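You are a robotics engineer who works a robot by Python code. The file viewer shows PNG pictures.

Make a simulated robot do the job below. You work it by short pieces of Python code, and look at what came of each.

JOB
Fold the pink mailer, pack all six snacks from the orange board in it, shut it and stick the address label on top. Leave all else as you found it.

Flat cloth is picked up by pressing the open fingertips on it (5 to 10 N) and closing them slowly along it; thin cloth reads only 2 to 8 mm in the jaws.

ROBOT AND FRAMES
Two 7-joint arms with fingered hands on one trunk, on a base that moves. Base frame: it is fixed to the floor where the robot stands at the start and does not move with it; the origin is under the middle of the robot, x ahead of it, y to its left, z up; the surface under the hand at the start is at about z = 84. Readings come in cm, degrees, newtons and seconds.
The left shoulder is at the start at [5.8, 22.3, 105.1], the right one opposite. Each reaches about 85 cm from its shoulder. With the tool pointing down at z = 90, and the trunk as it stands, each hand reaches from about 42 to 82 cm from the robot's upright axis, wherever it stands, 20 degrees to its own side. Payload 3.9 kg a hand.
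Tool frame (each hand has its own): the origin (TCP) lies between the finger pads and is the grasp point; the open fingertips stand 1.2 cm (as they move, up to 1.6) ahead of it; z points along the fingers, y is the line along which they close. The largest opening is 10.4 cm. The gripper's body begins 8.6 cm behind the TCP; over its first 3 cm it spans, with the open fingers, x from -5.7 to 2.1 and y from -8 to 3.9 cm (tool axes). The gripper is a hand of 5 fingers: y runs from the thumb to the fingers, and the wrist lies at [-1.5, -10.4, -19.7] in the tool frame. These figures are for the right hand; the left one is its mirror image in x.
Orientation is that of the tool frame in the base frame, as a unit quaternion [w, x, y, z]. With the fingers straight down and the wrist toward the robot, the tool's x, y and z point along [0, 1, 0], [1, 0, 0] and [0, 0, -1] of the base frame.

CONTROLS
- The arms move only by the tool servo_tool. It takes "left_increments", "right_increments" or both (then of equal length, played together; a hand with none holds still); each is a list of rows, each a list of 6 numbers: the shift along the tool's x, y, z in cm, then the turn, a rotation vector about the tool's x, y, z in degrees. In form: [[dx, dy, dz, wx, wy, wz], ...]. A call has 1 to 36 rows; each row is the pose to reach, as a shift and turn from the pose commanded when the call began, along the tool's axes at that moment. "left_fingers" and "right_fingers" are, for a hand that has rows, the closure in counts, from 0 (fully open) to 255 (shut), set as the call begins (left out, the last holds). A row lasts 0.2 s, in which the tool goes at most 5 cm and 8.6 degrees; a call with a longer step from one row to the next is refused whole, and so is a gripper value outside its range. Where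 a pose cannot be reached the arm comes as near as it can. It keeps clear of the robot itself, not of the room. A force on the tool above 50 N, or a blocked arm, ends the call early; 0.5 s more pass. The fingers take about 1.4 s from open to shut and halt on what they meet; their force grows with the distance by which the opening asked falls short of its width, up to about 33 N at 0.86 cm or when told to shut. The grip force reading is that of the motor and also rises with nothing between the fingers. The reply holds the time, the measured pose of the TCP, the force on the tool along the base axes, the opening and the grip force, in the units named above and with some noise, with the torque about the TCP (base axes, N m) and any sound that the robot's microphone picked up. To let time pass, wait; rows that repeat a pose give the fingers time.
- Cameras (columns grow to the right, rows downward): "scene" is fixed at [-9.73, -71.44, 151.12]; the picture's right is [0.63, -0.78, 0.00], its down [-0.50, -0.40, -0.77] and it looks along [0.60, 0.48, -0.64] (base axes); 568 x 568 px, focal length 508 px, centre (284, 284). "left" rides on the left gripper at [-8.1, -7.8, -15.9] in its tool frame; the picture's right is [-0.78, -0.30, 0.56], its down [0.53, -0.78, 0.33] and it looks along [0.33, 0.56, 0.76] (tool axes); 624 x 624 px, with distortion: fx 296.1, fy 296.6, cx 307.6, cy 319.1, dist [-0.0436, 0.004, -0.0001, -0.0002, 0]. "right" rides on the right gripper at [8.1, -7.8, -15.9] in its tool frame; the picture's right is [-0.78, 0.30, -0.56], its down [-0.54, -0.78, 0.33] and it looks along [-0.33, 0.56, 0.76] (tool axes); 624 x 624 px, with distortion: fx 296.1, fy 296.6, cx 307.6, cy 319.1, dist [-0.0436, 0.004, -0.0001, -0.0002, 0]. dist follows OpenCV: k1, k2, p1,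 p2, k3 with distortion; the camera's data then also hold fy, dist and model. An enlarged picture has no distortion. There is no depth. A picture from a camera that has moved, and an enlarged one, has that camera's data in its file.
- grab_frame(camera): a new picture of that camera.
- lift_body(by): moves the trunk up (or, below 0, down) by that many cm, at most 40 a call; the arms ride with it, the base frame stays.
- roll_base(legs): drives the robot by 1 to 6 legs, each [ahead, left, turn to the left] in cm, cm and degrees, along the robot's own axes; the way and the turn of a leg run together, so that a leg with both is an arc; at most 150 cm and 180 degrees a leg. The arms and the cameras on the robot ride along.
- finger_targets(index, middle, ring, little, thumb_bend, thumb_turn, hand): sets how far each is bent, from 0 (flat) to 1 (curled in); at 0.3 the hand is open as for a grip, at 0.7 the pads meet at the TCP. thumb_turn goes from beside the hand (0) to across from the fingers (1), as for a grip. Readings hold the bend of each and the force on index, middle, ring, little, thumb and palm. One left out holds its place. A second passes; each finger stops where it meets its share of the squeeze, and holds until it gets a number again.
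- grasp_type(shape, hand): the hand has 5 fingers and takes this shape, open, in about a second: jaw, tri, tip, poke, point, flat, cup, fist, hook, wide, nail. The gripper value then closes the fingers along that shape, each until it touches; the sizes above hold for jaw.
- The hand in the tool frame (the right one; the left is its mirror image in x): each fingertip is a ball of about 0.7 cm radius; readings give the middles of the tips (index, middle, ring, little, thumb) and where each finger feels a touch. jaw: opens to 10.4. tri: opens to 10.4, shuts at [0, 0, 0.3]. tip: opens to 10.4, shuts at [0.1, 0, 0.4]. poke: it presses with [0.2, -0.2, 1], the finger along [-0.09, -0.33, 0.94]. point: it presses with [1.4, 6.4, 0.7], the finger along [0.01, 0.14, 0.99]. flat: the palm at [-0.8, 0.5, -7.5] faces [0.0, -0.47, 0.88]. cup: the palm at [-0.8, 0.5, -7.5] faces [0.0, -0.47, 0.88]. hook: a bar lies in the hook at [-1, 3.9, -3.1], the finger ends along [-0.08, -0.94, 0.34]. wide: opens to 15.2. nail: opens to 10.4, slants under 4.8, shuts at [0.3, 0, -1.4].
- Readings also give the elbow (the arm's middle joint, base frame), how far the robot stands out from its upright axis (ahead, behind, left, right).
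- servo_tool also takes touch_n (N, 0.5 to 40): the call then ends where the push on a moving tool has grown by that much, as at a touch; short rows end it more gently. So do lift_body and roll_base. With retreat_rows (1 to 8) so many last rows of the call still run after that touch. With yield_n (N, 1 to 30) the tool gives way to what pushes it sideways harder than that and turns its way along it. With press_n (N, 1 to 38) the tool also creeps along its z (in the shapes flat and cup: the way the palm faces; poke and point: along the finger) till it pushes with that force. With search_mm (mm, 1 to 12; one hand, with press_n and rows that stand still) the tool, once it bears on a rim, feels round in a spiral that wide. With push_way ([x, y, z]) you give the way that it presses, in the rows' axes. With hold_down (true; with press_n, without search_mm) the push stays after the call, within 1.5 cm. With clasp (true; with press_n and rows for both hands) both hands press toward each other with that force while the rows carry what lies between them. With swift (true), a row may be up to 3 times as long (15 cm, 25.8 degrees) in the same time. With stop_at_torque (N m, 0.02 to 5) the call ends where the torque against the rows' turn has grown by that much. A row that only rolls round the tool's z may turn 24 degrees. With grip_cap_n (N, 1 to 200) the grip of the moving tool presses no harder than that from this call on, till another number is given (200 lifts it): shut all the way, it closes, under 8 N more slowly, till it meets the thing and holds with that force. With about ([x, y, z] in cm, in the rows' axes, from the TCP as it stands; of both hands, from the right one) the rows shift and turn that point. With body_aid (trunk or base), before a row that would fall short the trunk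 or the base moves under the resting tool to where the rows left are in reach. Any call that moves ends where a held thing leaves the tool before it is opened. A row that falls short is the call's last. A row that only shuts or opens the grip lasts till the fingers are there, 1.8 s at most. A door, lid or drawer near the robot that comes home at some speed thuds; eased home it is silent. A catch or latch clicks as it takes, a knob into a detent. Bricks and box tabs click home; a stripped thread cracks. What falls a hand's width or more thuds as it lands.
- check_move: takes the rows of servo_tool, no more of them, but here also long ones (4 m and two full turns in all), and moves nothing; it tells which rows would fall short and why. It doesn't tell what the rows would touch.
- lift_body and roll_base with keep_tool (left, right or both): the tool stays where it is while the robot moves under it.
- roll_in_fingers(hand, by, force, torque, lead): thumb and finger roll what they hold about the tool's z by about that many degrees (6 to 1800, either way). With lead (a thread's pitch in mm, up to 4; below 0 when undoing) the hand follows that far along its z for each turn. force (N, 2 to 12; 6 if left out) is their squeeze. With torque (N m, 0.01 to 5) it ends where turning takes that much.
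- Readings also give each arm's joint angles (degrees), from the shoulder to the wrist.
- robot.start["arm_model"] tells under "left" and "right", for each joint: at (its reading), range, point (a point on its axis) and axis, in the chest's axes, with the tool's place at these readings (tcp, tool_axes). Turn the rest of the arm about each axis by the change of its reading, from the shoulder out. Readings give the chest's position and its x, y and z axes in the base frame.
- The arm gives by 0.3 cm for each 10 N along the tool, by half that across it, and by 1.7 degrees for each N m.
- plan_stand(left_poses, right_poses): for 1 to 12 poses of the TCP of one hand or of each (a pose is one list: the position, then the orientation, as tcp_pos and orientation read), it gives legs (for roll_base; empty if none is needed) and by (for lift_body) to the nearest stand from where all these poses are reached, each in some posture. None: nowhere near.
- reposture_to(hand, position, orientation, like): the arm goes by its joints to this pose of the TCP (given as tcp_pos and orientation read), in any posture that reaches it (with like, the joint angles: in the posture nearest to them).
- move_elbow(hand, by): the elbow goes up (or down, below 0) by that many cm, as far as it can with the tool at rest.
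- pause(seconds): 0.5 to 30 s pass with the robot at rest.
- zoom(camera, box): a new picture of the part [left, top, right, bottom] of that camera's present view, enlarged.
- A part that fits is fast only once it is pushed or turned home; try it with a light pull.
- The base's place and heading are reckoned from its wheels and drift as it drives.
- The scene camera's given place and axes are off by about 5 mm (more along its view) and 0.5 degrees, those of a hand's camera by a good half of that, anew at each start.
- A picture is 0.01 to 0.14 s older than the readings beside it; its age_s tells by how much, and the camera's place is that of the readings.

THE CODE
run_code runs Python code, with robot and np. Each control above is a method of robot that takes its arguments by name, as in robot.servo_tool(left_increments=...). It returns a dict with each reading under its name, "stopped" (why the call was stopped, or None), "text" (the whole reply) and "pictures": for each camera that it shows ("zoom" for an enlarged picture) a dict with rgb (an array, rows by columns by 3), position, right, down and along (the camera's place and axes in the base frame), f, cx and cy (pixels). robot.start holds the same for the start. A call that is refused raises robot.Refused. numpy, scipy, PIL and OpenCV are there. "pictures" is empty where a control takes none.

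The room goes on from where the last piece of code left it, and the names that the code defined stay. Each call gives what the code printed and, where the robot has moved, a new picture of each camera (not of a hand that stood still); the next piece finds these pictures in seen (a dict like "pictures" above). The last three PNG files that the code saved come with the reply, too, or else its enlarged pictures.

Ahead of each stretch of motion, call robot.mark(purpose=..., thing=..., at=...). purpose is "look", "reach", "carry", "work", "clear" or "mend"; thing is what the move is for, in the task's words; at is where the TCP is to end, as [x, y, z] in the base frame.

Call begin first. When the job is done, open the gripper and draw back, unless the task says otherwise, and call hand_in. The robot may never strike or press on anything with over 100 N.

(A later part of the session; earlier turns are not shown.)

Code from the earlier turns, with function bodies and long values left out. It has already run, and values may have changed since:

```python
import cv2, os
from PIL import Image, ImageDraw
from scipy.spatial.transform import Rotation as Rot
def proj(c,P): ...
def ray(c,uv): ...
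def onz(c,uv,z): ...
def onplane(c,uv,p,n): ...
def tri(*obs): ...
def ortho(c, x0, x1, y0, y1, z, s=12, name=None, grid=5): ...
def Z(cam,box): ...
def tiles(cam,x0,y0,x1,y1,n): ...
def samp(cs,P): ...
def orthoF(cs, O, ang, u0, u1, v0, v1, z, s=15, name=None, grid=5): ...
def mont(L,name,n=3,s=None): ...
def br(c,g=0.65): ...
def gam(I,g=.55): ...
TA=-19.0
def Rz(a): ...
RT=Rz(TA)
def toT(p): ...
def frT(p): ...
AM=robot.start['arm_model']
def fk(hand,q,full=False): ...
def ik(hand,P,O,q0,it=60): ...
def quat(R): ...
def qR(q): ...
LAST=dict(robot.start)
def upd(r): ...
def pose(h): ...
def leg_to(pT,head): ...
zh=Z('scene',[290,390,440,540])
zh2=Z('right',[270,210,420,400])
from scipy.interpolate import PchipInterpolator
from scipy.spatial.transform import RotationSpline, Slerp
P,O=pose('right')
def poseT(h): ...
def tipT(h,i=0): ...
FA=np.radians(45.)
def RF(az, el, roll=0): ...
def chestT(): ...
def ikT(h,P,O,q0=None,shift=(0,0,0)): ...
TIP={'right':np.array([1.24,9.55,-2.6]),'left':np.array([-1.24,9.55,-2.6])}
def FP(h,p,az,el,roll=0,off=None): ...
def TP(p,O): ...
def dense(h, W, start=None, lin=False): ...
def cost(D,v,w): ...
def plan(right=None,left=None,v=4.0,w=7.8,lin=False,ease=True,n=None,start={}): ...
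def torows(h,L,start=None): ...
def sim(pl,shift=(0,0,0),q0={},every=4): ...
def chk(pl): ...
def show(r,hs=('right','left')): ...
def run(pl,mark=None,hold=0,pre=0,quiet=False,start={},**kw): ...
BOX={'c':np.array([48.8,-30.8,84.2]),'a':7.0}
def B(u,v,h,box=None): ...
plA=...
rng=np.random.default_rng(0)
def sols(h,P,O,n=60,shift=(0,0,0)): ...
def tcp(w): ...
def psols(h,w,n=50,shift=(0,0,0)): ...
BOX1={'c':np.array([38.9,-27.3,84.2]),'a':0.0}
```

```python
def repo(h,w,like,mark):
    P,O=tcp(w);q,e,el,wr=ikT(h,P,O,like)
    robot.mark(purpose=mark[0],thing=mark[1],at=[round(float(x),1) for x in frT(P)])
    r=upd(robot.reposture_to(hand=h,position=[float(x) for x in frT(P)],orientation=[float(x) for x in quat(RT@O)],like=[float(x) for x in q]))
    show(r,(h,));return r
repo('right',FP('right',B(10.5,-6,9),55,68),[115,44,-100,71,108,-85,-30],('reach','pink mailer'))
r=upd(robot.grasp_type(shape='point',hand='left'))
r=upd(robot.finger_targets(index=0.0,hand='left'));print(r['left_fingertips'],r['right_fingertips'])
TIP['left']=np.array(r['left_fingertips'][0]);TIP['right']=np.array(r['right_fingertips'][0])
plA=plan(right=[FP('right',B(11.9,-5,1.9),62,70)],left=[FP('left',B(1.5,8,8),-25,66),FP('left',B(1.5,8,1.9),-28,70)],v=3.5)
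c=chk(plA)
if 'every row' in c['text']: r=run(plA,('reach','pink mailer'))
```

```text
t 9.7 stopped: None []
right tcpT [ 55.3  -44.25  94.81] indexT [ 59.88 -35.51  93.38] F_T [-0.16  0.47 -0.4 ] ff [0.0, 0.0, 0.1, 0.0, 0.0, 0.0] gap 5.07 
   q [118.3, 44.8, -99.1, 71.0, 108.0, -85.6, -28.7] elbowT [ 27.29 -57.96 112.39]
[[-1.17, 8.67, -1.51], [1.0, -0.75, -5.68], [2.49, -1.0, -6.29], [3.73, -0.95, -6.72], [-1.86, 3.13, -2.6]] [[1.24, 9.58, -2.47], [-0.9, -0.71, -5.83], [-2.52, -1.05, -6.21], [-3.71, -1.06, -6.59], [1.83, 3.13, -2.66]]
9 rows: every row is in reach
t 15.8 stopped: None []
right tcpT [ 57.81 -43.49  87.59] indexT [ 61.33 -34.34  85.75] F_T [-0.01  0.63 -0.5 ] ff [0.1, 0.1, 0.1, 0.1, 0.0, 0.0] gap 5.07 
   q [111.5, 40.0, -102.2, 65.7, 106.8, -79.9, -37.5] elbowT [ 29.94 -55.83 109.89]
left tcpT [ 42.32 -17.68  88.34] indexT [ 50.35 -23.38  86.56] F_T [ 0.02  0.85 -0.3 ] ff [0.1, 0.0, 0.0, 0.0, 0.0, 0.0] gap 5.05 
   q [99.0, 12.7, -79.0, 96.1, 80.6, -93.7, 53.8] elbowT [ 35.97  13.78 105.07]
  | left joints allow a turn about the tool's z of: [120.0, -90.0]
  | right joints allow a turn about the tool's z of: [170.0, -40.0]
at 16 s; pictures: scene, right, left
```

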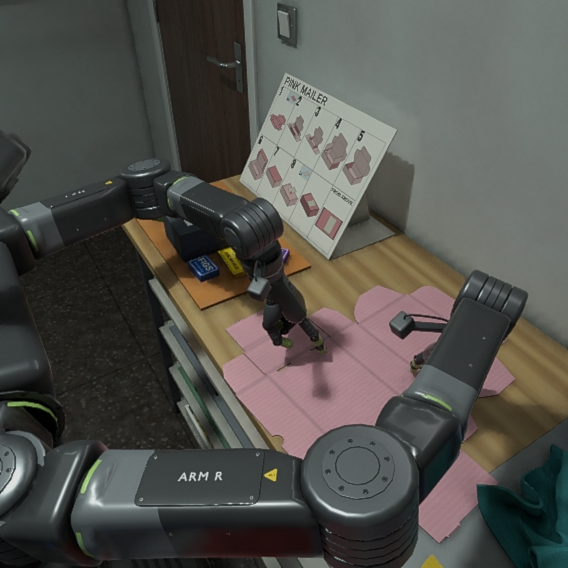

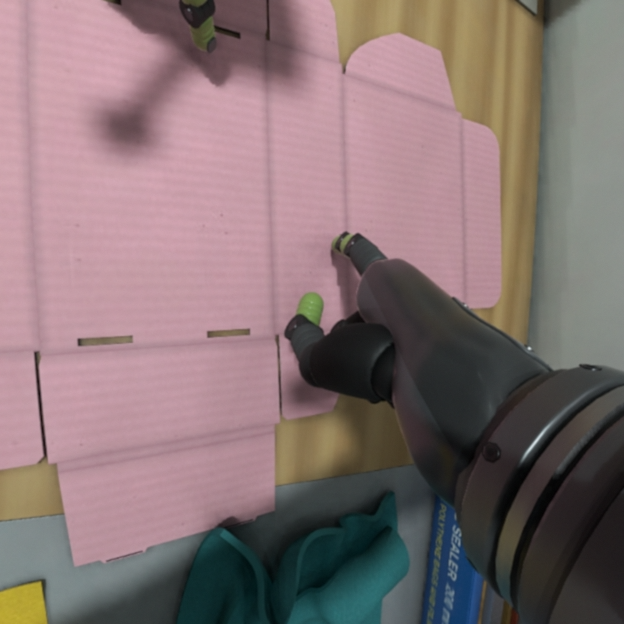

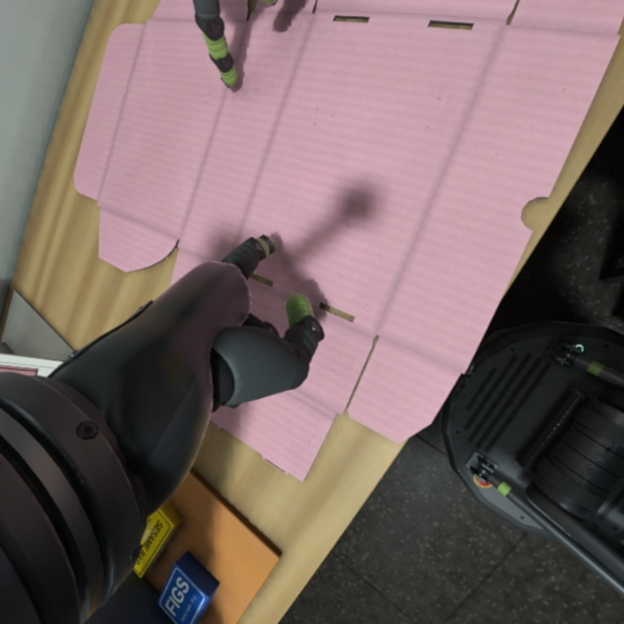

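```python
for h in TIP: TIP[h]=np.array(LAST[h+'_fingertips'][0])
print(TIP)
def way(h,d=(0,0,-1)): return [round(float(x),4) for x in poseT(h)[1].T@np.array(d,float)]
print(way('left'),way('right'))
def press(hs,N,mark=None,n=4,d=(0,0,-1),hold=True,**kw):
    if mark: robot.mark(purpose=mark[0],thing=mark[1],at=[round(float(x),1) for x in pose(hs[0])[0]+frT(np.array(d,float))*.8])
    r=upd(robot.servo_tool(**{h+'_increments':[[0]*6]*n for h in hs},press_n=N,push_way=way(hs[0],d),hold_down=hold,**kw));show(r,hs);return r
r=press(('right','left'),5,('work','pink mailer'),n=6)
print(r['text'])
```

```text
{'right': array([ 1.24,  9.58, -2.47]), 'left': array([-1.24,  9.6 , -2.49])}
[0.0026, 0.4207, 0.9072] [0.0092, 0.4244, 0.9054]
t 17.6 stopped: None []
right tcpT [ 57.72 -43.38  86.57] indexT [ 61.27 -34.39  84.87] F_T [0.28 0.41 3.7 ] ff [3.7, 0.0, 0.0, 0.1, 0.0, 0.0] gap 5.02 
   q [110.3, 40.4, -101.9, 66.2, 106.5, -78.5, -37.5] elbowT [ 30.04 -56.22 109.49]
left tcpT [ 42.28 -17.56  87.21] indexT [ 50.3  -23.25  85.44] F_T [-0.51 -0.07  0.8 ] ff [0.1, 0.0, 0.0, 0.0, 0.1, 0.0] gap 5.05 
   q [97.9, 12.9, -79.8, 96.5, 79.4, -92.8, 54.0] elbowT [ 36.17  13.85 104.31]
  | left_mean force: [0.17, 0.02, -0.1]
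  | right_mean force: [-0.2, 0.12, 1.04]
  | right_touch: [[1.04, 9.8, -1.9], -, -, -, -]
  | left joints allow a turn about the tool's z of: [120.0, -100.0]
  | right joints allow a turn about the tool's z of: [170.0, -40.0]
time: 17.6
left_tcp_pos: [34.26, -30.37, 87.21]
left_orientation: [-0.2, 0.909, 0.357, -0.079]
left_force: [-0.5, 0.1, 0.8]
left_mean force: [0.17, 0.02, -0.1]
left_still pressing with: 5
left_moment: [0.0, 0.02, -0.01]
left_finger_gap: 5.05
left_grip_force: 0.0
left_shape: fingers
left_bend: [0.0, 1.0, 1.0, 1.0, 1.0, 0.87]
left_finger forces: [0.1, 0.0, 0.0, 0.0, 0.1, 0.0]
left_fingertips: [[-1.24, 9.6, -2.49], [1.0, -0.72, -5.79], [2.49, -1.0, -6.29], [3.73, -0.95, -6.72], [-1.86, 3.13, -2.6]]
left_joint angles: [97.9, 12.9, -79.8, 96.5, 79.4, -92.8, 54.0]
left_elbow: [38.71, 1.32, 104.31]
right_tcp_pos: [40.45, -59.81, 86.57]
right_orientation: [-0.08, 0.392, 0.895, -0.196]
right_force: [0.4, 0.3, 3.7]
right_mean force: [-0.2, 0.12, 1.04]
right_still pressing with: 5
right_moment: [0.28, -0.25, 0.01]
right_finger_gap: 5.02
right_grip_force: 1.9
right_shape: fingers
right_bend: [0.01, 1.0, 1.0, 1.0, 0.99, 0.87]
right_finger forces: [3.7, 0.0, 0.0, 0.1, 0.0, 0.0]
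right_fingertips: [[1.13, 9.44, -2.44], [-0.9, -0.71, -5.83], [-2.52, -1.05, -6.21], [-3.71, -1.06, -6.59], [1.83, 3.13, -2.66]]
right_touch: [[1.04, 9.8, -1.9], -, -, -, -]
right_joint angles: [110.3, 40.4, -101.9, 66.2, 106.5, -78.5, -37.5]
right_elbow: [10.1, -62.94, 109.49]
left joints allow a turn about the tool's z of: [120.0, -100.0]
right joints allow a turn about the tool's z of: [170.0, -40.0]
trunk travel left (down, up): [-17.5, 21.6]
robot x, y, heading: [-6.45, -12.59, -19.0]
stands out: [67.7, 42.3, 33.5, 49.1]
chest position: [-4.47, -13.45, 105.63]
chest axes: [[0.9327, -0.3185, -0.1692], [0.3234, 0.9463, 0.0013], [0.1597, -0.0559, 0.9856]]
at 18 s; pictures: scene, right, left
```

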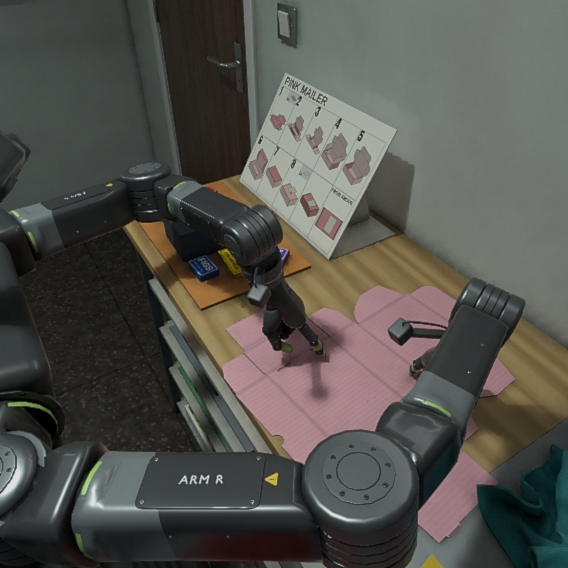

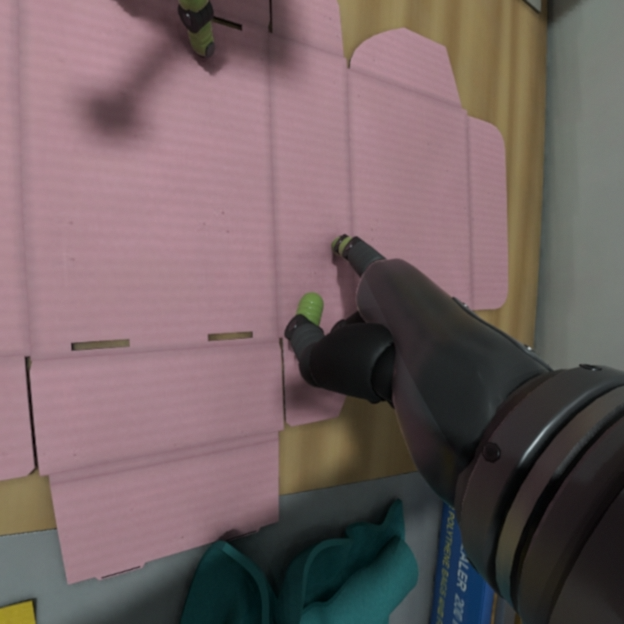

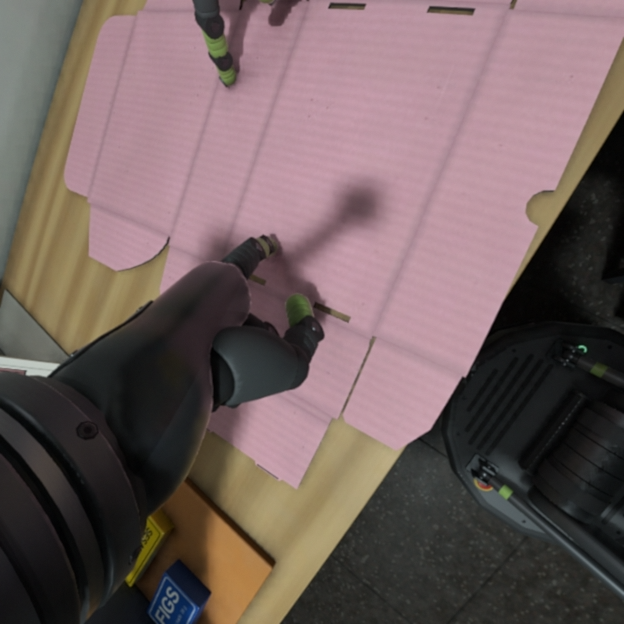

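```python
r=upd(robot.pause(seconds=0.5));show(r)
def G(cam): return robot.grab_frame(camera=cam)['pictures'][cam]
gr,gl=G('right'),G('left');S2={'right':gr,'left':gl}
a=orthoF(gr,[0,0],TA,30,86,-58,-2,84.2,s=16,grid=5);b=orthoF(gl,[0,0],TA,30,86,-58,-2,84.2,s=16,grid=5)
mont([a,b],'b.png')
```

```text
t 18.1 stopped: None []
right tcpT [ 57.75 -43.42  86.62] indexT [ 61.33 -34.26  84.75] F_T [-0.93 -1.91  5.1 ] ff [4.8, 0.1, 0.0, 0.0, 0.0, 0.0] gap 5.08 
   q [110.1, 40.5, -101.8, 66.1, 106.5, -78.3, -37.7] elbowT [ 29.82 -56.22 109.4 ]
left tcpT [ 42.18 -17.6   86.87] indexT [ 50.2  -23.29  85.1 ] F_T [ 0.55 -0.97 -0.2 ] ff [0.0, 0.0, 0.0, 0.0, 0.0, 0.0] gap 5.05 
   q [97.7, 12.9, -79.9, 96.4, 79.2, -92.6, 54.0] elbowT [ 36.16  13.74 104.08]
  | left_mean force: [0.15, -0.28, -0.38]
  | right_mean force: [-0.2, -0.79, 4.73]
  | right_touch: [[1.12, 9.8, -1.95], -, -, -, -]
at 18 s; pictures: scene, b.png
```

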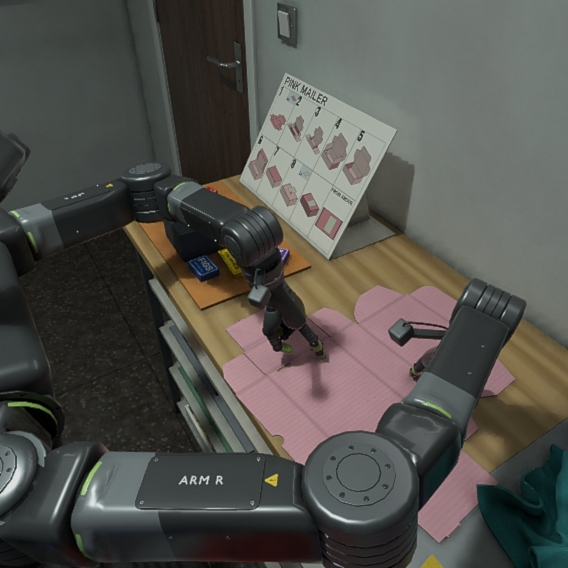

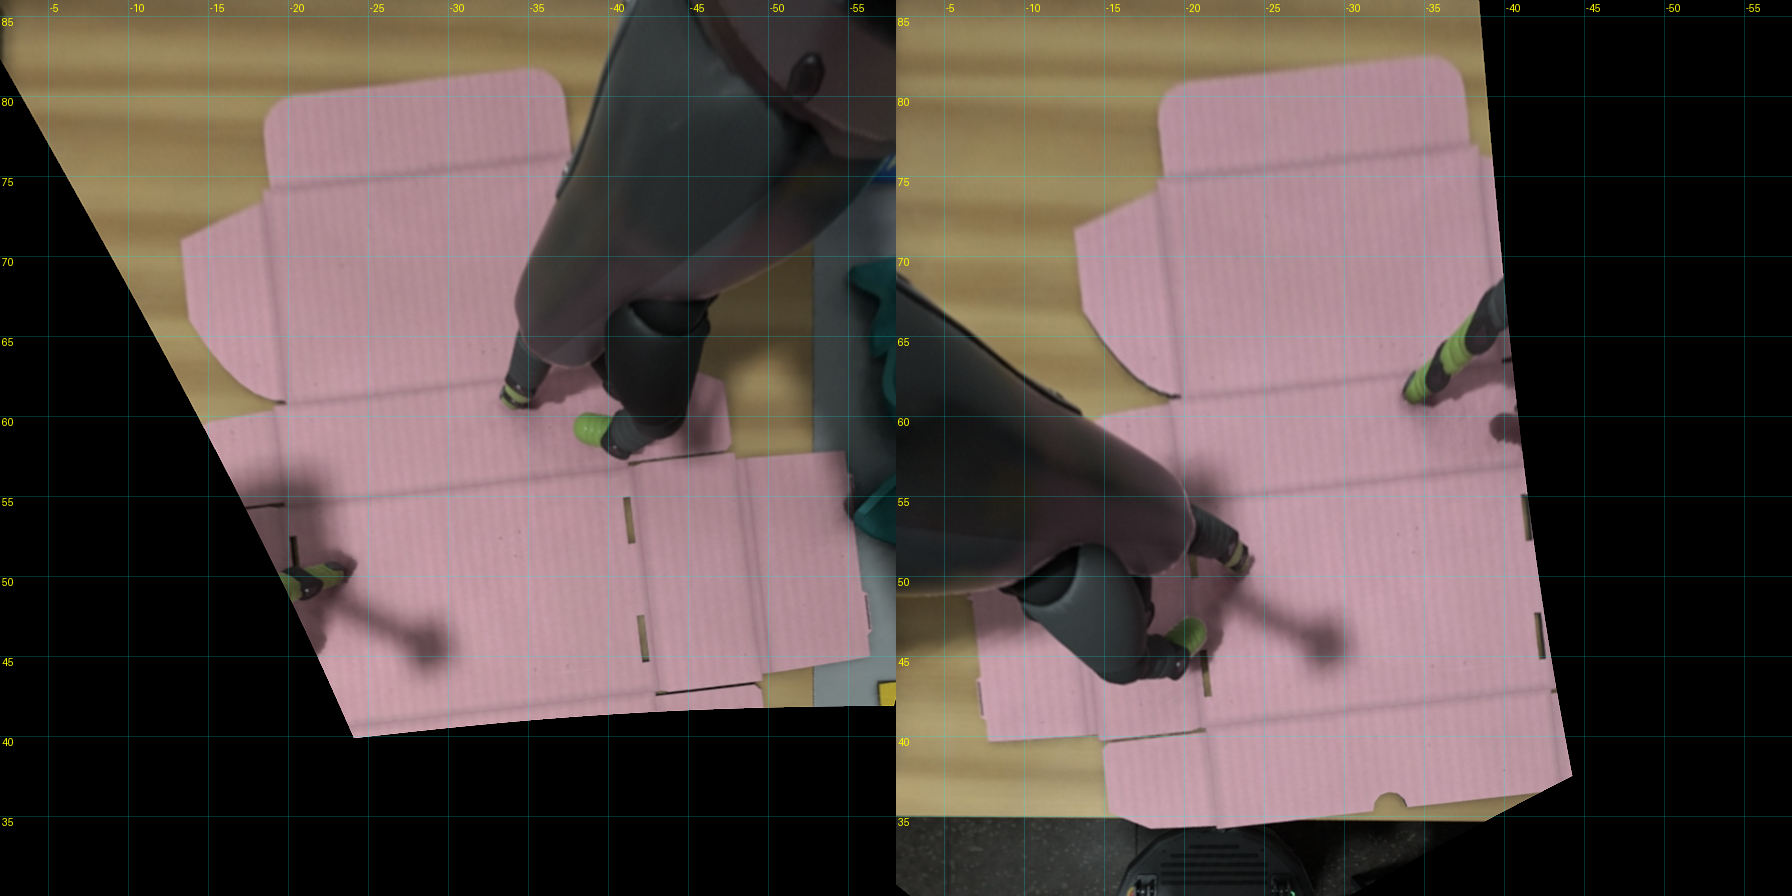

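```python
BOX={'c':np.array([48.75,-31.25,84.1]),'a':7.0}
def toB(p,box=None):
    b=box or BOX;return Rz(b['a']).T@(np.array(p)-b['c'])
br_,bl_=toB(tipT('right')),toB(tipT('left'));print(br_,bl_)
BM={'c':np.array([45.8,-28.7,84.1]),'a':4.0};BOX1={'c':np.array([38.9,-27.5,84.1]),'a':0.0}
for h in TIP: TIP[h]=np.array(LAST[h+'_fingertips'][0])
pl=plan(right=[FP('right',B(*br_,BM),65,70),FP('right',B(*br_,BOX1),72,70)],left=[FP('left',B(*bl_,BM),-31,70),FP('left',B(*bl_,BOX1),-35,70)],v=1.2)
c=chk(pl)
if 'every row' in c['text']:
    r=run(pl,('work','pink mailer'),pre=4,hold=1,press_n=5,push_way=way('right'),hold_down=True)
```

```text
[12.12 -4.52  0.65] [2.41 7.72 1.  ]
11 rows: every row is in reach
t 21.8 stopped: None []
right tcpT [ 48.91 -41.79  86.48] indexT [ 51.75 -31.96  84.75] F_T [-2.25  0.07  2.1 ] ff [2.6, 0.0, 0.0, 0.0, 0.1, 0.0] gap 5.48 
   q [111.4, 51.6, -100.0, 91.4, 104.0, -79.4, -33.7] elbowT [ 25.53 -60.73 108.91]
left tcpT [ 34.17 -13.3   86.27] indexT [ 41.6  -21.46  85.02] F_T [-0.38  0.5   0.5 ] ff [0.0, 0.1, 0.1, 0.1, 0.0, 0.0] gap 5.74 
   q [95.5, 21.4, -78.7, 117.8, 80.4, -94.7, 59.8] elbowT [ 34.87  18.4  103.21]
  | right_touch: [[0.25, 10.09, -2.43], -, -, -, -]
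  | left joints allow a turn about the tool's z of: [180.0, -140.0]
  | right joints allow a turn about the tool's z of: [200.0, -100.0]
at 22 s; pictures: scene, right, left
```

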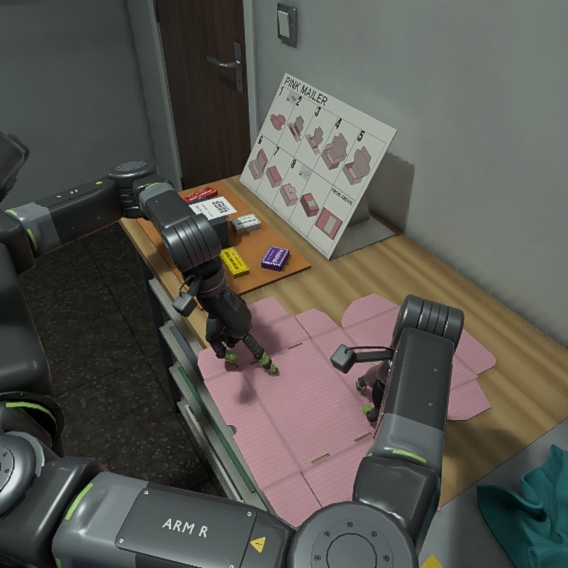

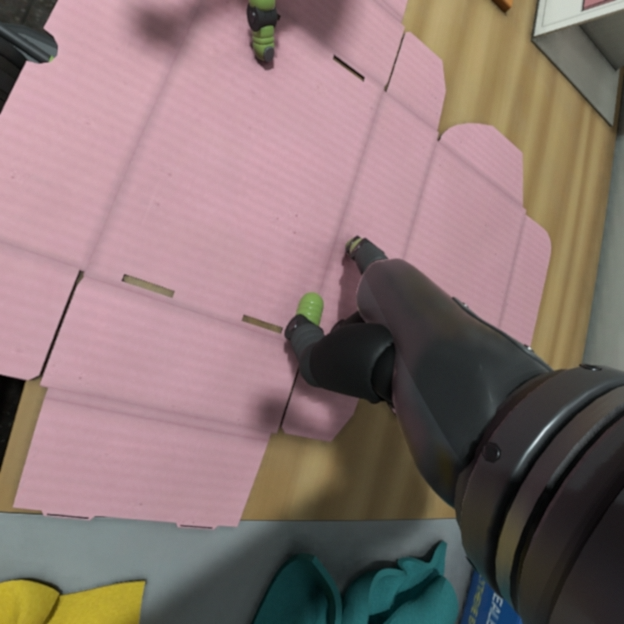

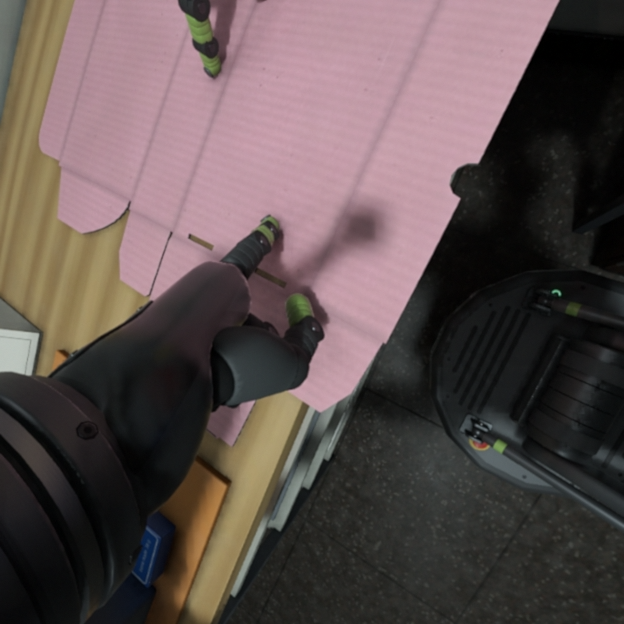

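```python
print(r['text'])
gr,gl=G('right'),G('left');gs=Z('scene',[180,280,500,568])
a=orthoF(gr,[0,0],TA,22,78,-58,2,84.1,s=14,grid=5);b=orthoF(gl,[0,0],TA,22,78,-58,2,84.1,s=14,grid=5);c=orthoF(gs,[0,0],TA,22,78,-58,2,84.1,s=14,grid=5)
mont([a,b],'b.png');c.save('c.png')
```

```text
time: 21.8
left_tcp_pos: [27.98, -23.7, 86.27]
left_orientation: [-0.208, 0.927, 0.305, -0.066]
left_force: [-0.2, 0.6, 0.5]
left_still pressing with: 5
left_moment: [-0.03, -0.01, -0.01]
left_finger_gap: 5.74
left_grip_force: 0.1
left_shape: fingers
left_bend: [0.0, 1.0, 1.0, 1.0, 1.0, 0.87]
left_finger forces: [0.0, 0.1, 0.1, 0.1, 0.0, 0.0]
left_fingertips: [[-2.5, 10.26, -3.46], [1.0, -0.72, -5.79], [2.49, -1.0, -6.29], [3.73, -0.95, -6.72], [-1.86, 3.13, -2.6]]
left_joint angles: [95.5, 21.4, -78.7, 117.8, 80.4, -94.7, 59.8]
left_elbow: [38.96, 6.04, 103.21]
right_tcp_pos: [32.64, -55.44, 86.48]
right_orientation: [-0.073, 0.306, 0.926, -0.206]
right_force: [-2.1, 0.8, 2.1]
right_still pressing with: 5
right_moment: [0.22, -0.12, 0.11]
right_finger_gap: 5.48
right_grip_force: 1.6
right_shape: fingers
right_bend: [0.0, 1.0, 1.0, 1.0, 0.99, 0.87]
right_finger forces: [2.6, 0.0, 0.0, 0.0, 0.1, 0.0]
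right_fingertips: [[0.27, 9.99, -2.8], [-0.9, -0.71, -5.83], [-2.52, -1.05, -6.21], [-3.71, -1.06, -6.59], [1.83, 3.13, -2.66]]
right_touch: [[0.25, 10.09, -2.43], -, -, -, -]
right_joint angles: [111.4, 51.6, -100.0, 91.4, 104.0, -79.4, -33.7]
right_elbow: [4.37, -65.73, 108.91]
left joints allow a turn about the tool's z of: [180.0, -140.0]
right joints allow a turn about the tool's z of: [200.0, -100.0]
trunk travel left (down, up): [-17.5, 21.6]
robot x, y, heading: [-6.46, -12.59, -19.0]
stands out: [58.7, 42.4, 38.6, 54.0]
chest position: [-4.59, -13.43, 105.71]
chest axes: [[0.9327, -0.3187, -0.1688], [0.3235, 0.9462, 0.0013], [0.1593, -0.0558, 0.9856]]
at 22 s; pictures: b.png, c.png
```

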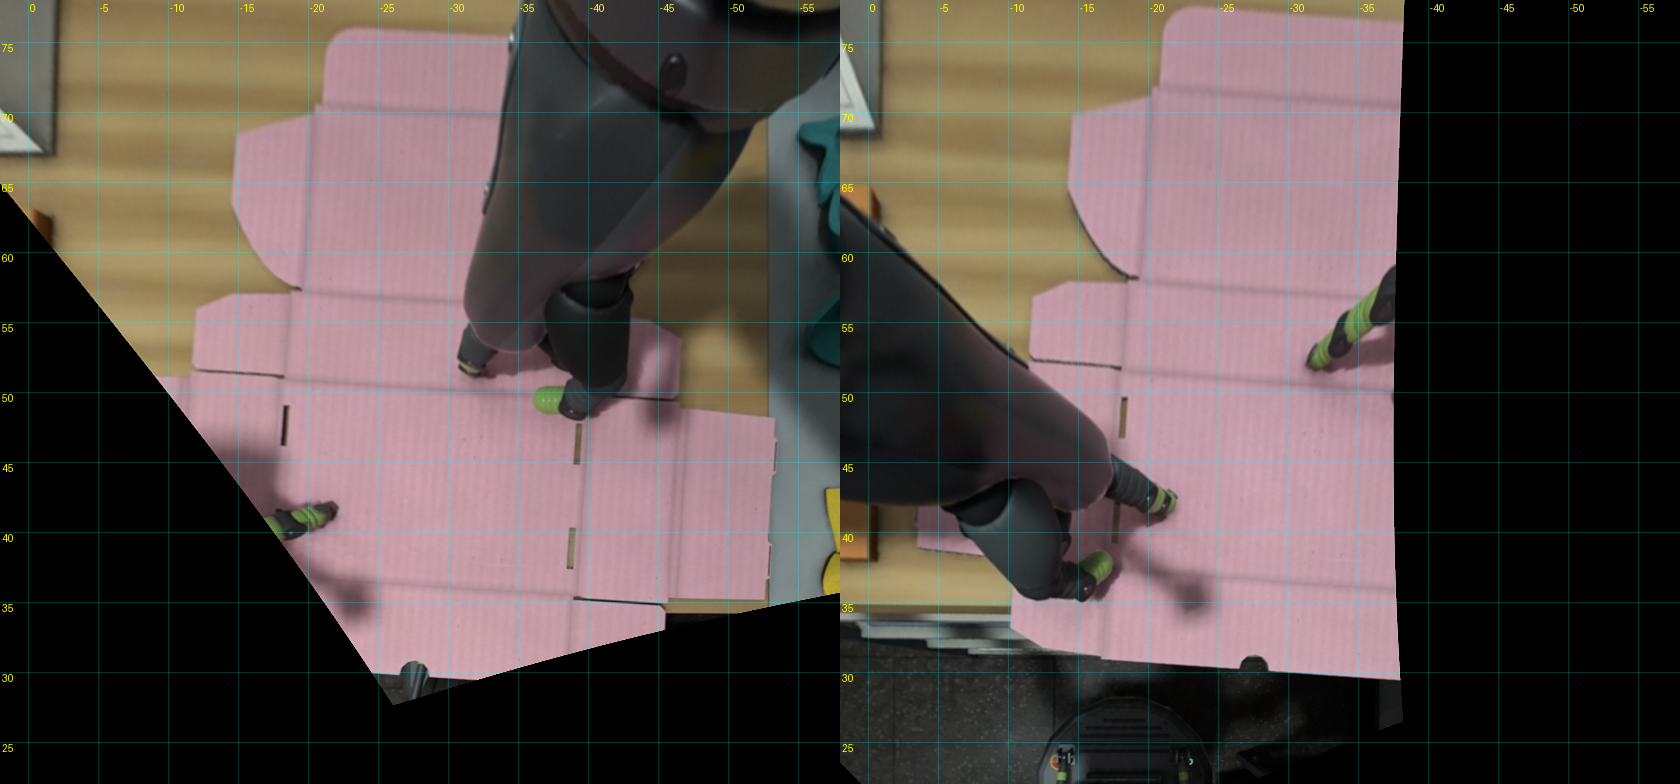

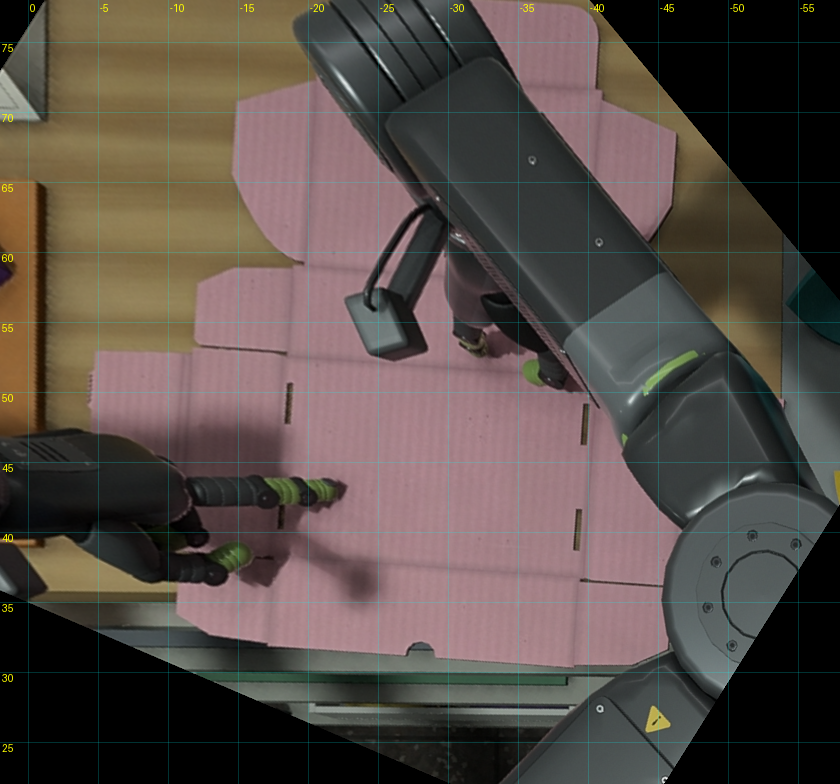

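```python
r=upd(robot.pause(seconds=1.0));show(r);print(r['left_fingertips'],r['right_fingertips'])
a=Z('scene',[190,280,300,390]);b=Z('left',[170,0,270,100]);c=Z('right',[220,0,320,100])
mont([br(a),br(b),br(c)],'a.png')
```

```text
t 22.9 stopped: None []
right tcpT [ 49.04 -41.54  86.51] indexT [ 50.8  -31.88  84.71] F_T [-0.82 -0.39  3.7 ] ff [3.6, 0.1, 0.1, 0.0, 0.1, 0.1] gap 5.05 
   q [111.2, 51.7, -99.8, 91.2, 104.4, -79.3, -34.1] elbowT [ 25.53 -60.73 108.91]
left tcpT [ 34.48 -13.29  86.55] indexT [ 41.62 -19.64  84.84] F_T [2.09 3.15 6.6 ] ff [6.7, 0.1, 0.0, 0.0, 0.1, 0.0] gap 4.82 
   q [95.5, 22.0, -78.4, 118.4, 79.4, -94.2, 59.9] elbowT [ 34.98  18.79 103.21]
  | left_mean force: [0.69, -1.33, 5.76]
  | left_touch: [[-1.28, 9.54, -1.8], -, -, -, -]
  | right_mean force: [1.11, 0.12, 5.76]
  | right_touch: [[1.18, 9.75, -2.06], -, -, -, -]
[[-1.2, 9.37, -2.21], [1.0, -0.72, -5.79], [2.49, -1.0, -6.29], [3.73, -0.95, -6.72], [-1.86, 3.13, -2.6]] [[1.21, 9.61, -2.41], [-0.9, -0.71, -5.83], [-2.52, -1.05, -6.21], [-3.71, -1.06, -6.59], [1.83, 3.13, -2.66]]
at 23 s; pictures: scene, right, left, a.png
```

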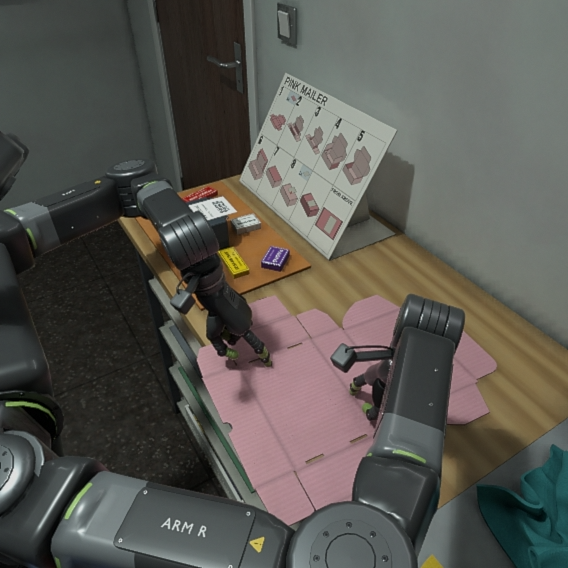

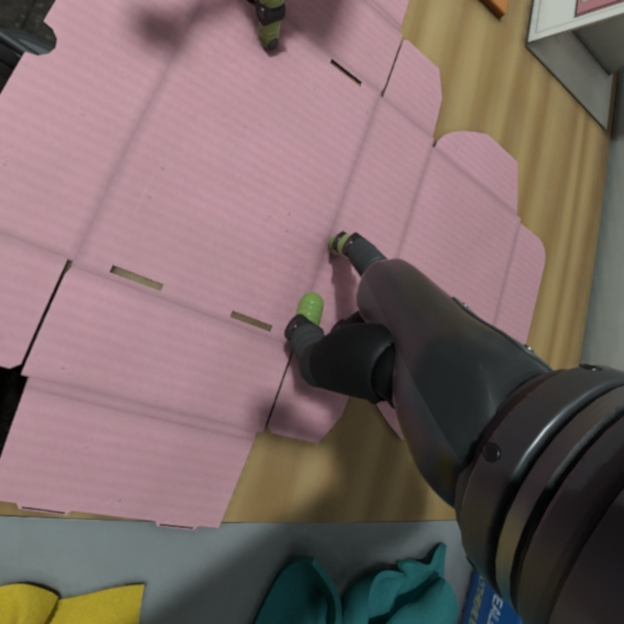

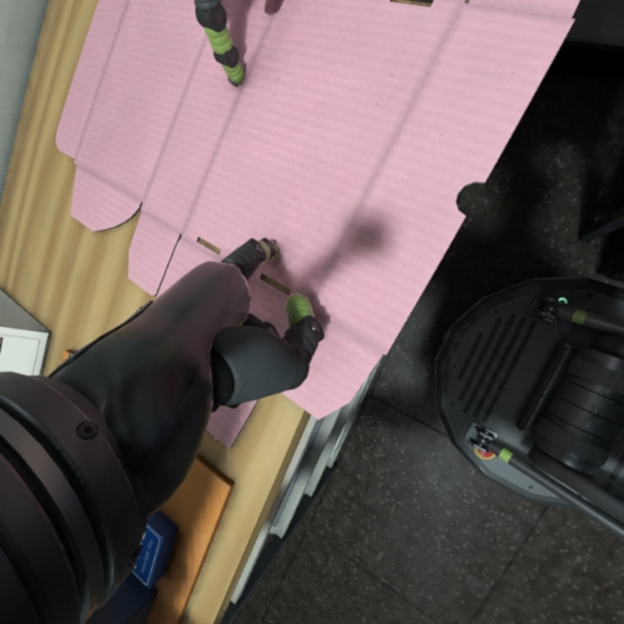

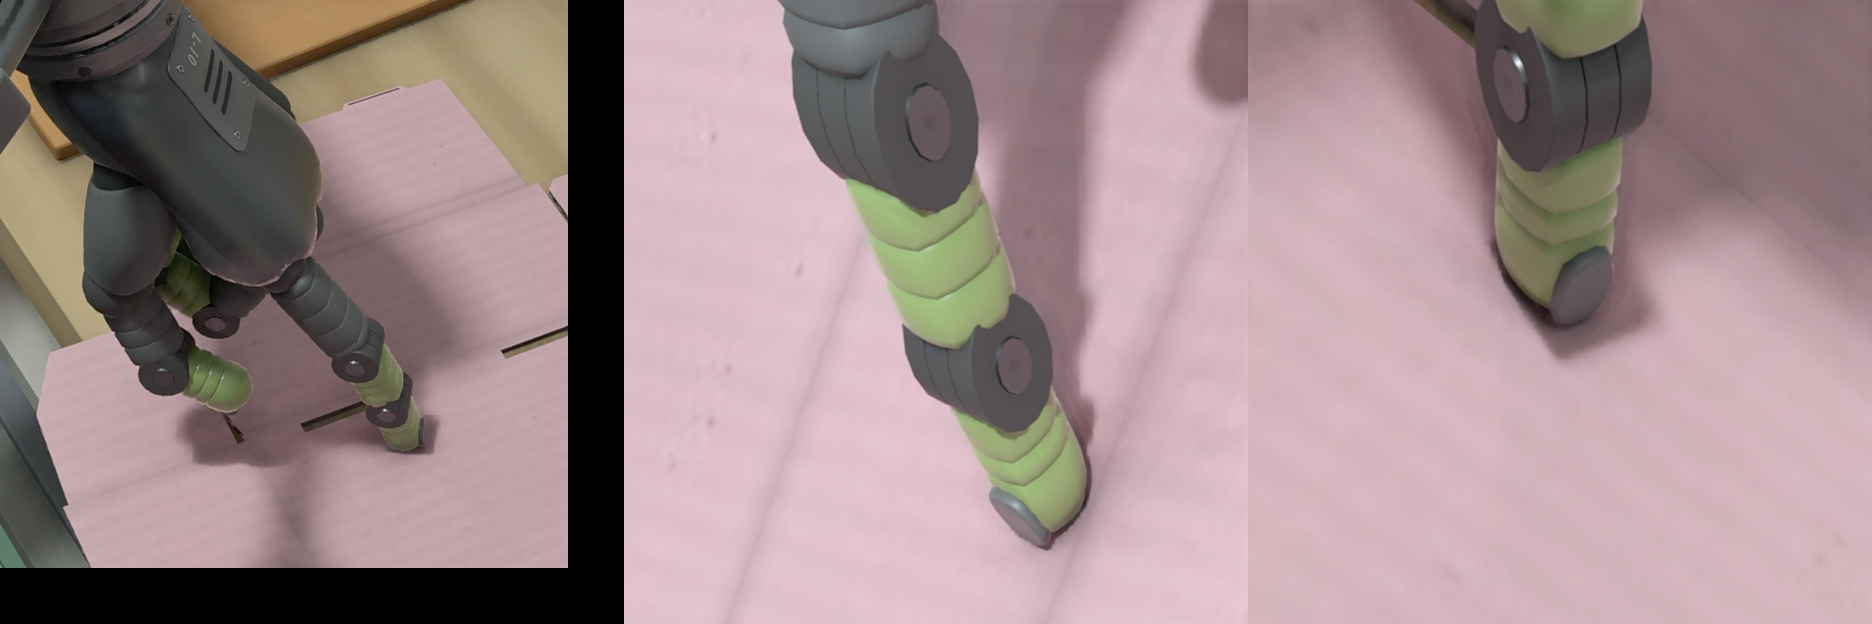

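```python
from scipy.optimize import least_squares, minimize
ANG=dict(F=0,Bk=0,lid=0,flap=0,wL=0,wR=0,eFL=0,eFR=0,eBL=0,eBR=0,sL=0,sR=0,rL=0,rR=0,tilt=0)
def hinge(fr,p,out,ang):
    # fr: (origin, ex, ey, n) of the parent; p: hinge point in parent; out: outward direction in parent -> child frame (x outward, y along hinge)
    o,ex,ey,n=fr;o2=o+p[0]*ex+p[1]*ey;d=out[0]*ex+out[1]*ey;a=np.radians(ang)
    x=d*np.cos(a)+n*np.sin(a);n2=n*np.cos(a)-d*np.sin(a);return (o2,x,np.cross(n2,x),n2)
def frames(A=None,box=None):
    A=dict(ANG,**(A or {}));b=box or BOX;R=Rz(b['a']);t=np.radians(A['tilt'])
    ex=R@np.array([np.cos(t),0,-np.sin(t)]);n=R@np.array([np.sin(t),0,np.cos(t)])
    fl=(b['c']+R@np.array([7.1,0,0])-7.1*ex,ex,R[:,1],n);F={'floor':fl}
    F['F']=hinge(fl,(-7.1,0),(-1,0),A['F']);F['Bk']=hinge(fl,(7.1,0),(1,0),A['Bk'])
    F['lid']=hinge(F['Bk'],(6.4,0),(1,0),A['lid']);F['flap']=hinge(F['lid'],(13.7,0),(1,0),A['flap'])
    for S,g in(('L',1),('R',-1)):
        F['w'+S]=hinge(F['lid'],(0,10.05*g),(0,g),A['w'+S]);F['eB'+S]=hinge(F['Bk'],(0,10.85*g),(0,g),A['eB'+S]);F['eF'+S]=hinge(F['F'],(0,-10.85*g),(0,-g),A['eF'+S])
        F['s'+S]=hinge(fl,(0,11.1*g),(0,g),A['s'+S]);F['t'+S]=hinge(F['s'+S],(6.5,0),(1,0),A['r'+S]/2);F['r'+S]=hinge(F['t'+S],(.62,0),(1,0),A['r'+S]/2)
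    return F
EAR=[(0,.25),(6.3,.25),(6.65,.65),(6.65,4.7),(4.15,5.95),(0,6.25)]
WING=[(0,.2),(1,.45),(2.2,1.3),(3.6,3),(5.5,6.2),(5.5,11.3),(0,13.15)]
SH={'floor':[(-7.1,-11.1),(7.1,-11.1),(7.1,11.1),(-7.1,11.1)],'F':[(0,-10.9),(6.45,-10.9),(6.45,-1),(5.4,0),(6.45,1),(6.45,10.9),(0,10.9)],
 'Bk':[(0,-10.9),(6.4,-10.9),(6.4,10.9),(0,10.9)],'lid':[(0,-10.1),(13.7,-10.1),(13.7,10.1),(0,10.1)],
 'flap':[(0,-9.55),(3.8,-9.55),(5.25,-8.95),(5.85,-7.4),(5.85,7.4),(5.25,8.95),(3.8,9.55),(0,9.55)]}
for S,g in(('L',1),('R',-1)):
    SH['w'+S]=[(x,-g*y) for x,y in WING];SH['eB'+S]=[(x,-g*y) for x,y in EAR];SH['eF'+S]=[(x,g*y) for x,y in EAR]
    SH['s'+S]=[(0,-7.25),(6.5,-7.25),(6.5,7.25),(0,7.25)];SH['t'+S]=[(0,-6.87),(.62,-6.85),(.62,6.85),(0,6.87)];SH['r'+S]=[(0,-6.85),(6.3,-6.55),(6.3,6.55),(0,6.85)]
def PT(name,x,y,n=0,A=None,box=None):
    o,ex,ey,nn=frames(A,box)[name];return o+x*ex+y*ey+n*nn
def polys(A=None,box=None):
    F=frames(A,box);out={k:np.array([F[k][0]+x*F[k][1]+y*F[k][2] for x,y in SH[k]]) for k in SH}
    o,ex,ey,n=F['floor']
    for i,(su,sv) in enumerate([(1,1),(1,-1),(-1,1),(-1,-1)]):
        out['slot%d'%i]=np.array([o+su*x*ex+sv*y*ey for x,y in[(2.27,10.3),(5.22,10.3),(5.22,10.75),(2.27,10.75)]])
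    return out
def over(c,A=None,box=None,sc=1.5,g=.8,pts=()):
    I=br(c,g);I=I.resize((int(I.size[0]*sc),int(I.size[1]*sc)),Image.BICUBIC);D=ImageDraw.Draw(I,'RGBA')
    for k,p in polys(A,box).items():
        for i in range(len(p)):
            uv=proj(c,frT(np.linspace(p[i],p[(i+1)%len(p)],6)))*sc
            if np.abs(uv).max()<2500:D.line([tuple(x) for x in uv],fill=(0,255,255,150))
    for p in pts:
        u,v=proj(c,frT(p))*sc;D.ellipse([u-3,v-3,u+3,v+3],outline=(255,255,0))
    return I
def pink(c):
    a=c['rgb'].astype(float)+1;R_,G_,B_=a[...,0],a[...,1],a[...,2]
    return (R_/G_>1.12)&(B_/G_>.98)&(B_/R_<.95)&(R_>45)
gr,gl=G('right'),G('left')
def fitflat(c,x0):
    m=pink(c);a=c['rgb'].astype(float)+1;wood=(a[...,2]/a[...,1]<.8)&(a[...,0]>a[...,1])&(a[...,0]>50)
    w=cv2.GaussianBlur(m.astype(np.float32)-wood,(0,0),1.0)
    def f(x):
        M=np.zeros(m.shape,np.uint8)
        for k,p in polys(None,{'c':np.array([x[0],x[1],84.1]),'a':x[2]}).items():
            pp=np.concatenate([np.linspace(p[i],p[(i+1)%len(p)],4) for i in range(len(p))])
            uv=proj(c,frT(pp))-.5
            if np.abs(uv).max()<2500:cv2.fillPoly(M,[np.round(uv*16).astype(np.int32)],0 if 'slot' in k else 255,cv2.LINE_AA,4)
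        return -(w*M).sum()/255
    s=minimize(f,x0,method='Nelder-Mead',options=dict(initial_simplex=np.array(x0)+np.vstack([np.zeros(3),np.diag([.8,.8,2])]),xatol=.01,fatol=1));return s.x
xr,xl=fitflat(gr,[43,-28,-6]),fitflat(gl,[43,-28,-6]);print(xr,xl)
x=(xr+xl)/2;BOX={'c':np.array([x[0],x[1],84.1]),'a':x[2]}
mont([over(gr),over(gl)],'a.png');print(toB(tipT('right')),toB(tipT('left')))
```

```text
[ 42.6  -28.21  -5.53] [ 43.16 -28.21  -6.13]
[ 8.26 -2.84  0.61] [-2.12  8.4   0.74]
at 23 s; pictures: a.png
```

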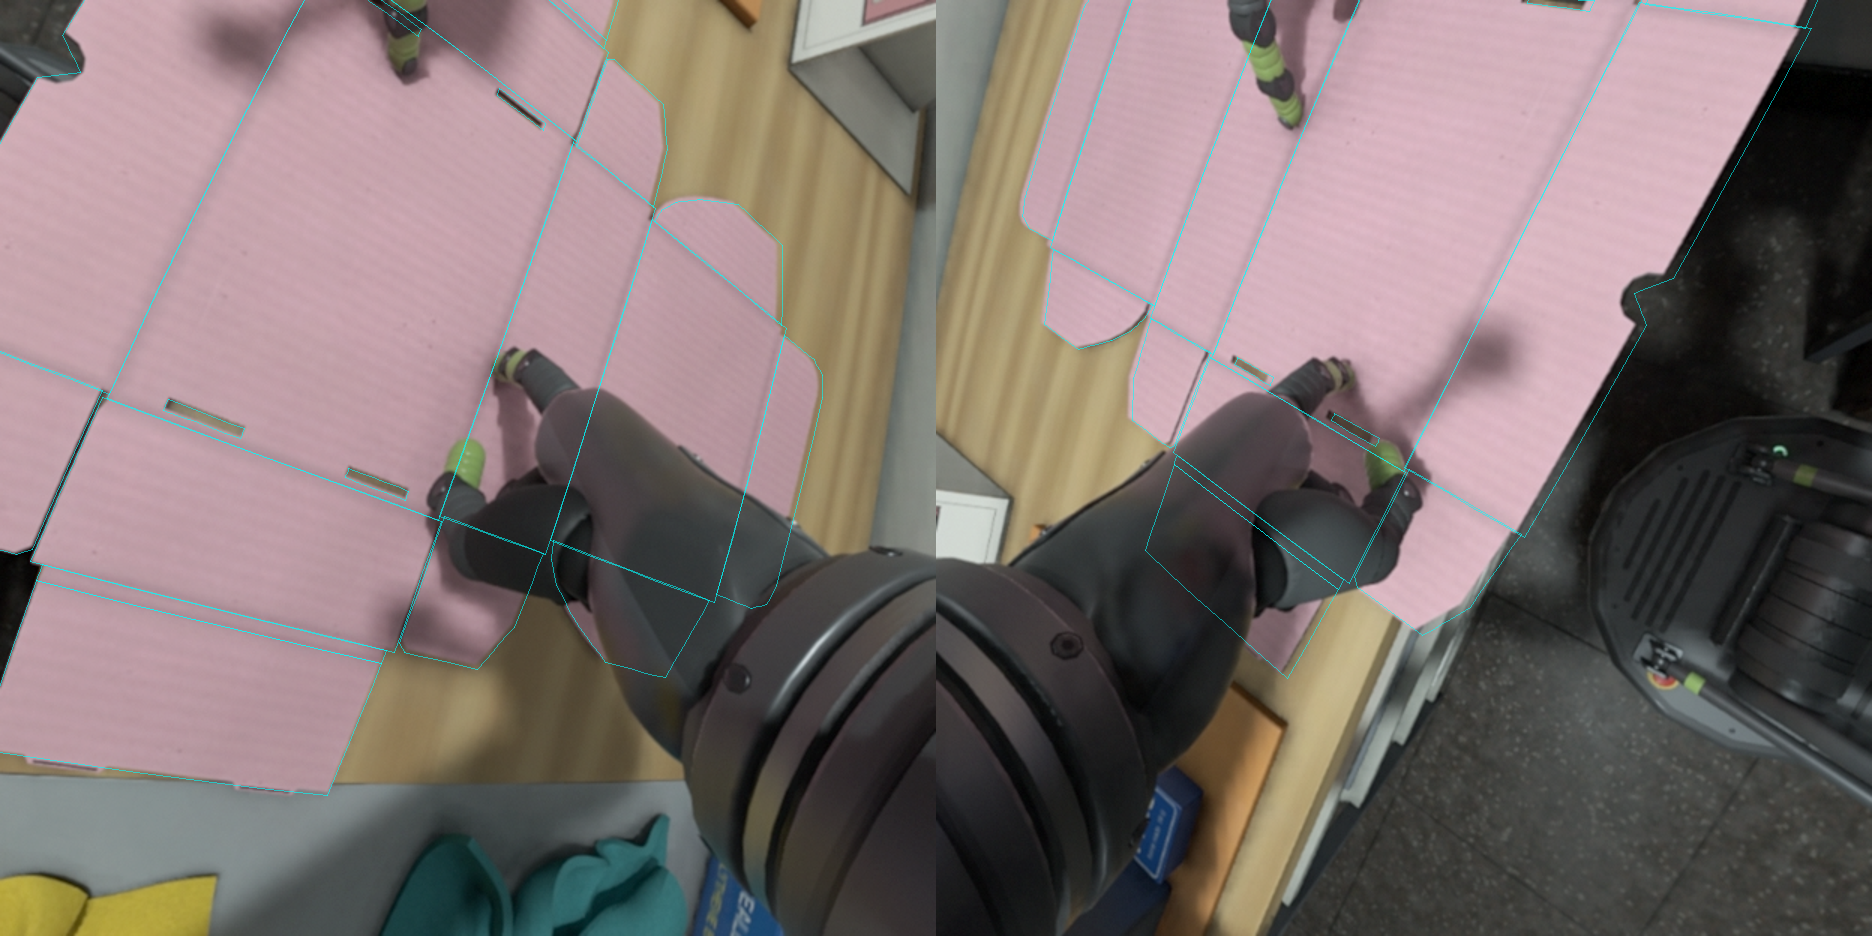

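```python
TIP={'right':np.array([1.24,9.58,-2.47]),'left':np.array([-1.24,9.6,-2.49])}
pl=plan(right=[FP('right',tipT('right')+[0,0,1.0],74,69),FP('right',B(10.1,-5.5,1.7,BOX1),85,64)],v=2)
c=chk(pl)
r=run(pl,('reach','pink mailer'))
p=tipT('left');z=p[2]
pl=plan(left=[FP('left',[36.9,-19.2,z],-35,62)],v=.45)
r=run(pl,('work','pink mailer'),pre=2,hold=2,press_n=3,push_way=way('left'))
print(r['left_fingertips'][0])
gr,gl=G('right'),G('left');xr,xl=fitflat(gr,[39.5,-28,-2]),fitflat(gl,[39.5,-28,-2]);print(xr,xl)
x=(xr+xl)/2;BOX={'c':np.array([x[0],x[1],84.1]),'a':x[2]}
mont([over(gr,sc=1.2),over(gl,sc=1.2)],'a.png');print(toB(tipT('right')),toB(tipT('left')))
```

```text
4 rows: every row is in reach
t 24.3 stopped: None []
right tcpT [ 49.48 -43.18  86.47] indexT [ 49.24 -33.18  85.59] F_T [-0.44 -0.26  0.4 ] ff [0.0, 0.0, 0.1, 0.0, 0.1, 0.0] gap 5.07 
   q [108.7, 54.2, -96.5, 88.9, 108.5, -80.2, -51.3] elbowT [ 24.56 -61.77 107.93]
  | left_touch: [[-1.2, 10.17, -2.36], -, -, -, -]
  | right joints allow a turn about the tool's z of: [210.0, -120.0]
t 28.0 stopped: None []
left tcpT [ 29.38 -12.32  85.27] indexT [ 37.03 -19.8   85.12] F_T [ 0.02  0.85 -0.1 ] ff [0.0, 0.1, 0.0, 0.0, 0.0, 0.0] gap 5.48 
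   q [93.4, 24.2, -79.1, 133.0, 73.2, -93.9, 70.7] elbowT [ 34.43  19.99 102.03]
  | left_mean force: [0.27, 0.03, 0.19]
  | right_mean force: [-0.05, 0.1, 0.21]
  | left joints allow a turn about the tool's z of: [230.0, -130.0]
[-1.71, 10.1, -3.1]
[ 41.83 -28.5   -3.41] [ 42.1  -28.34  -3.76]
[ 7.51 -4.33  1.47] [-5.46  8.3   1.02]
at 28 s; pictures: scene, right, left, a.png
```

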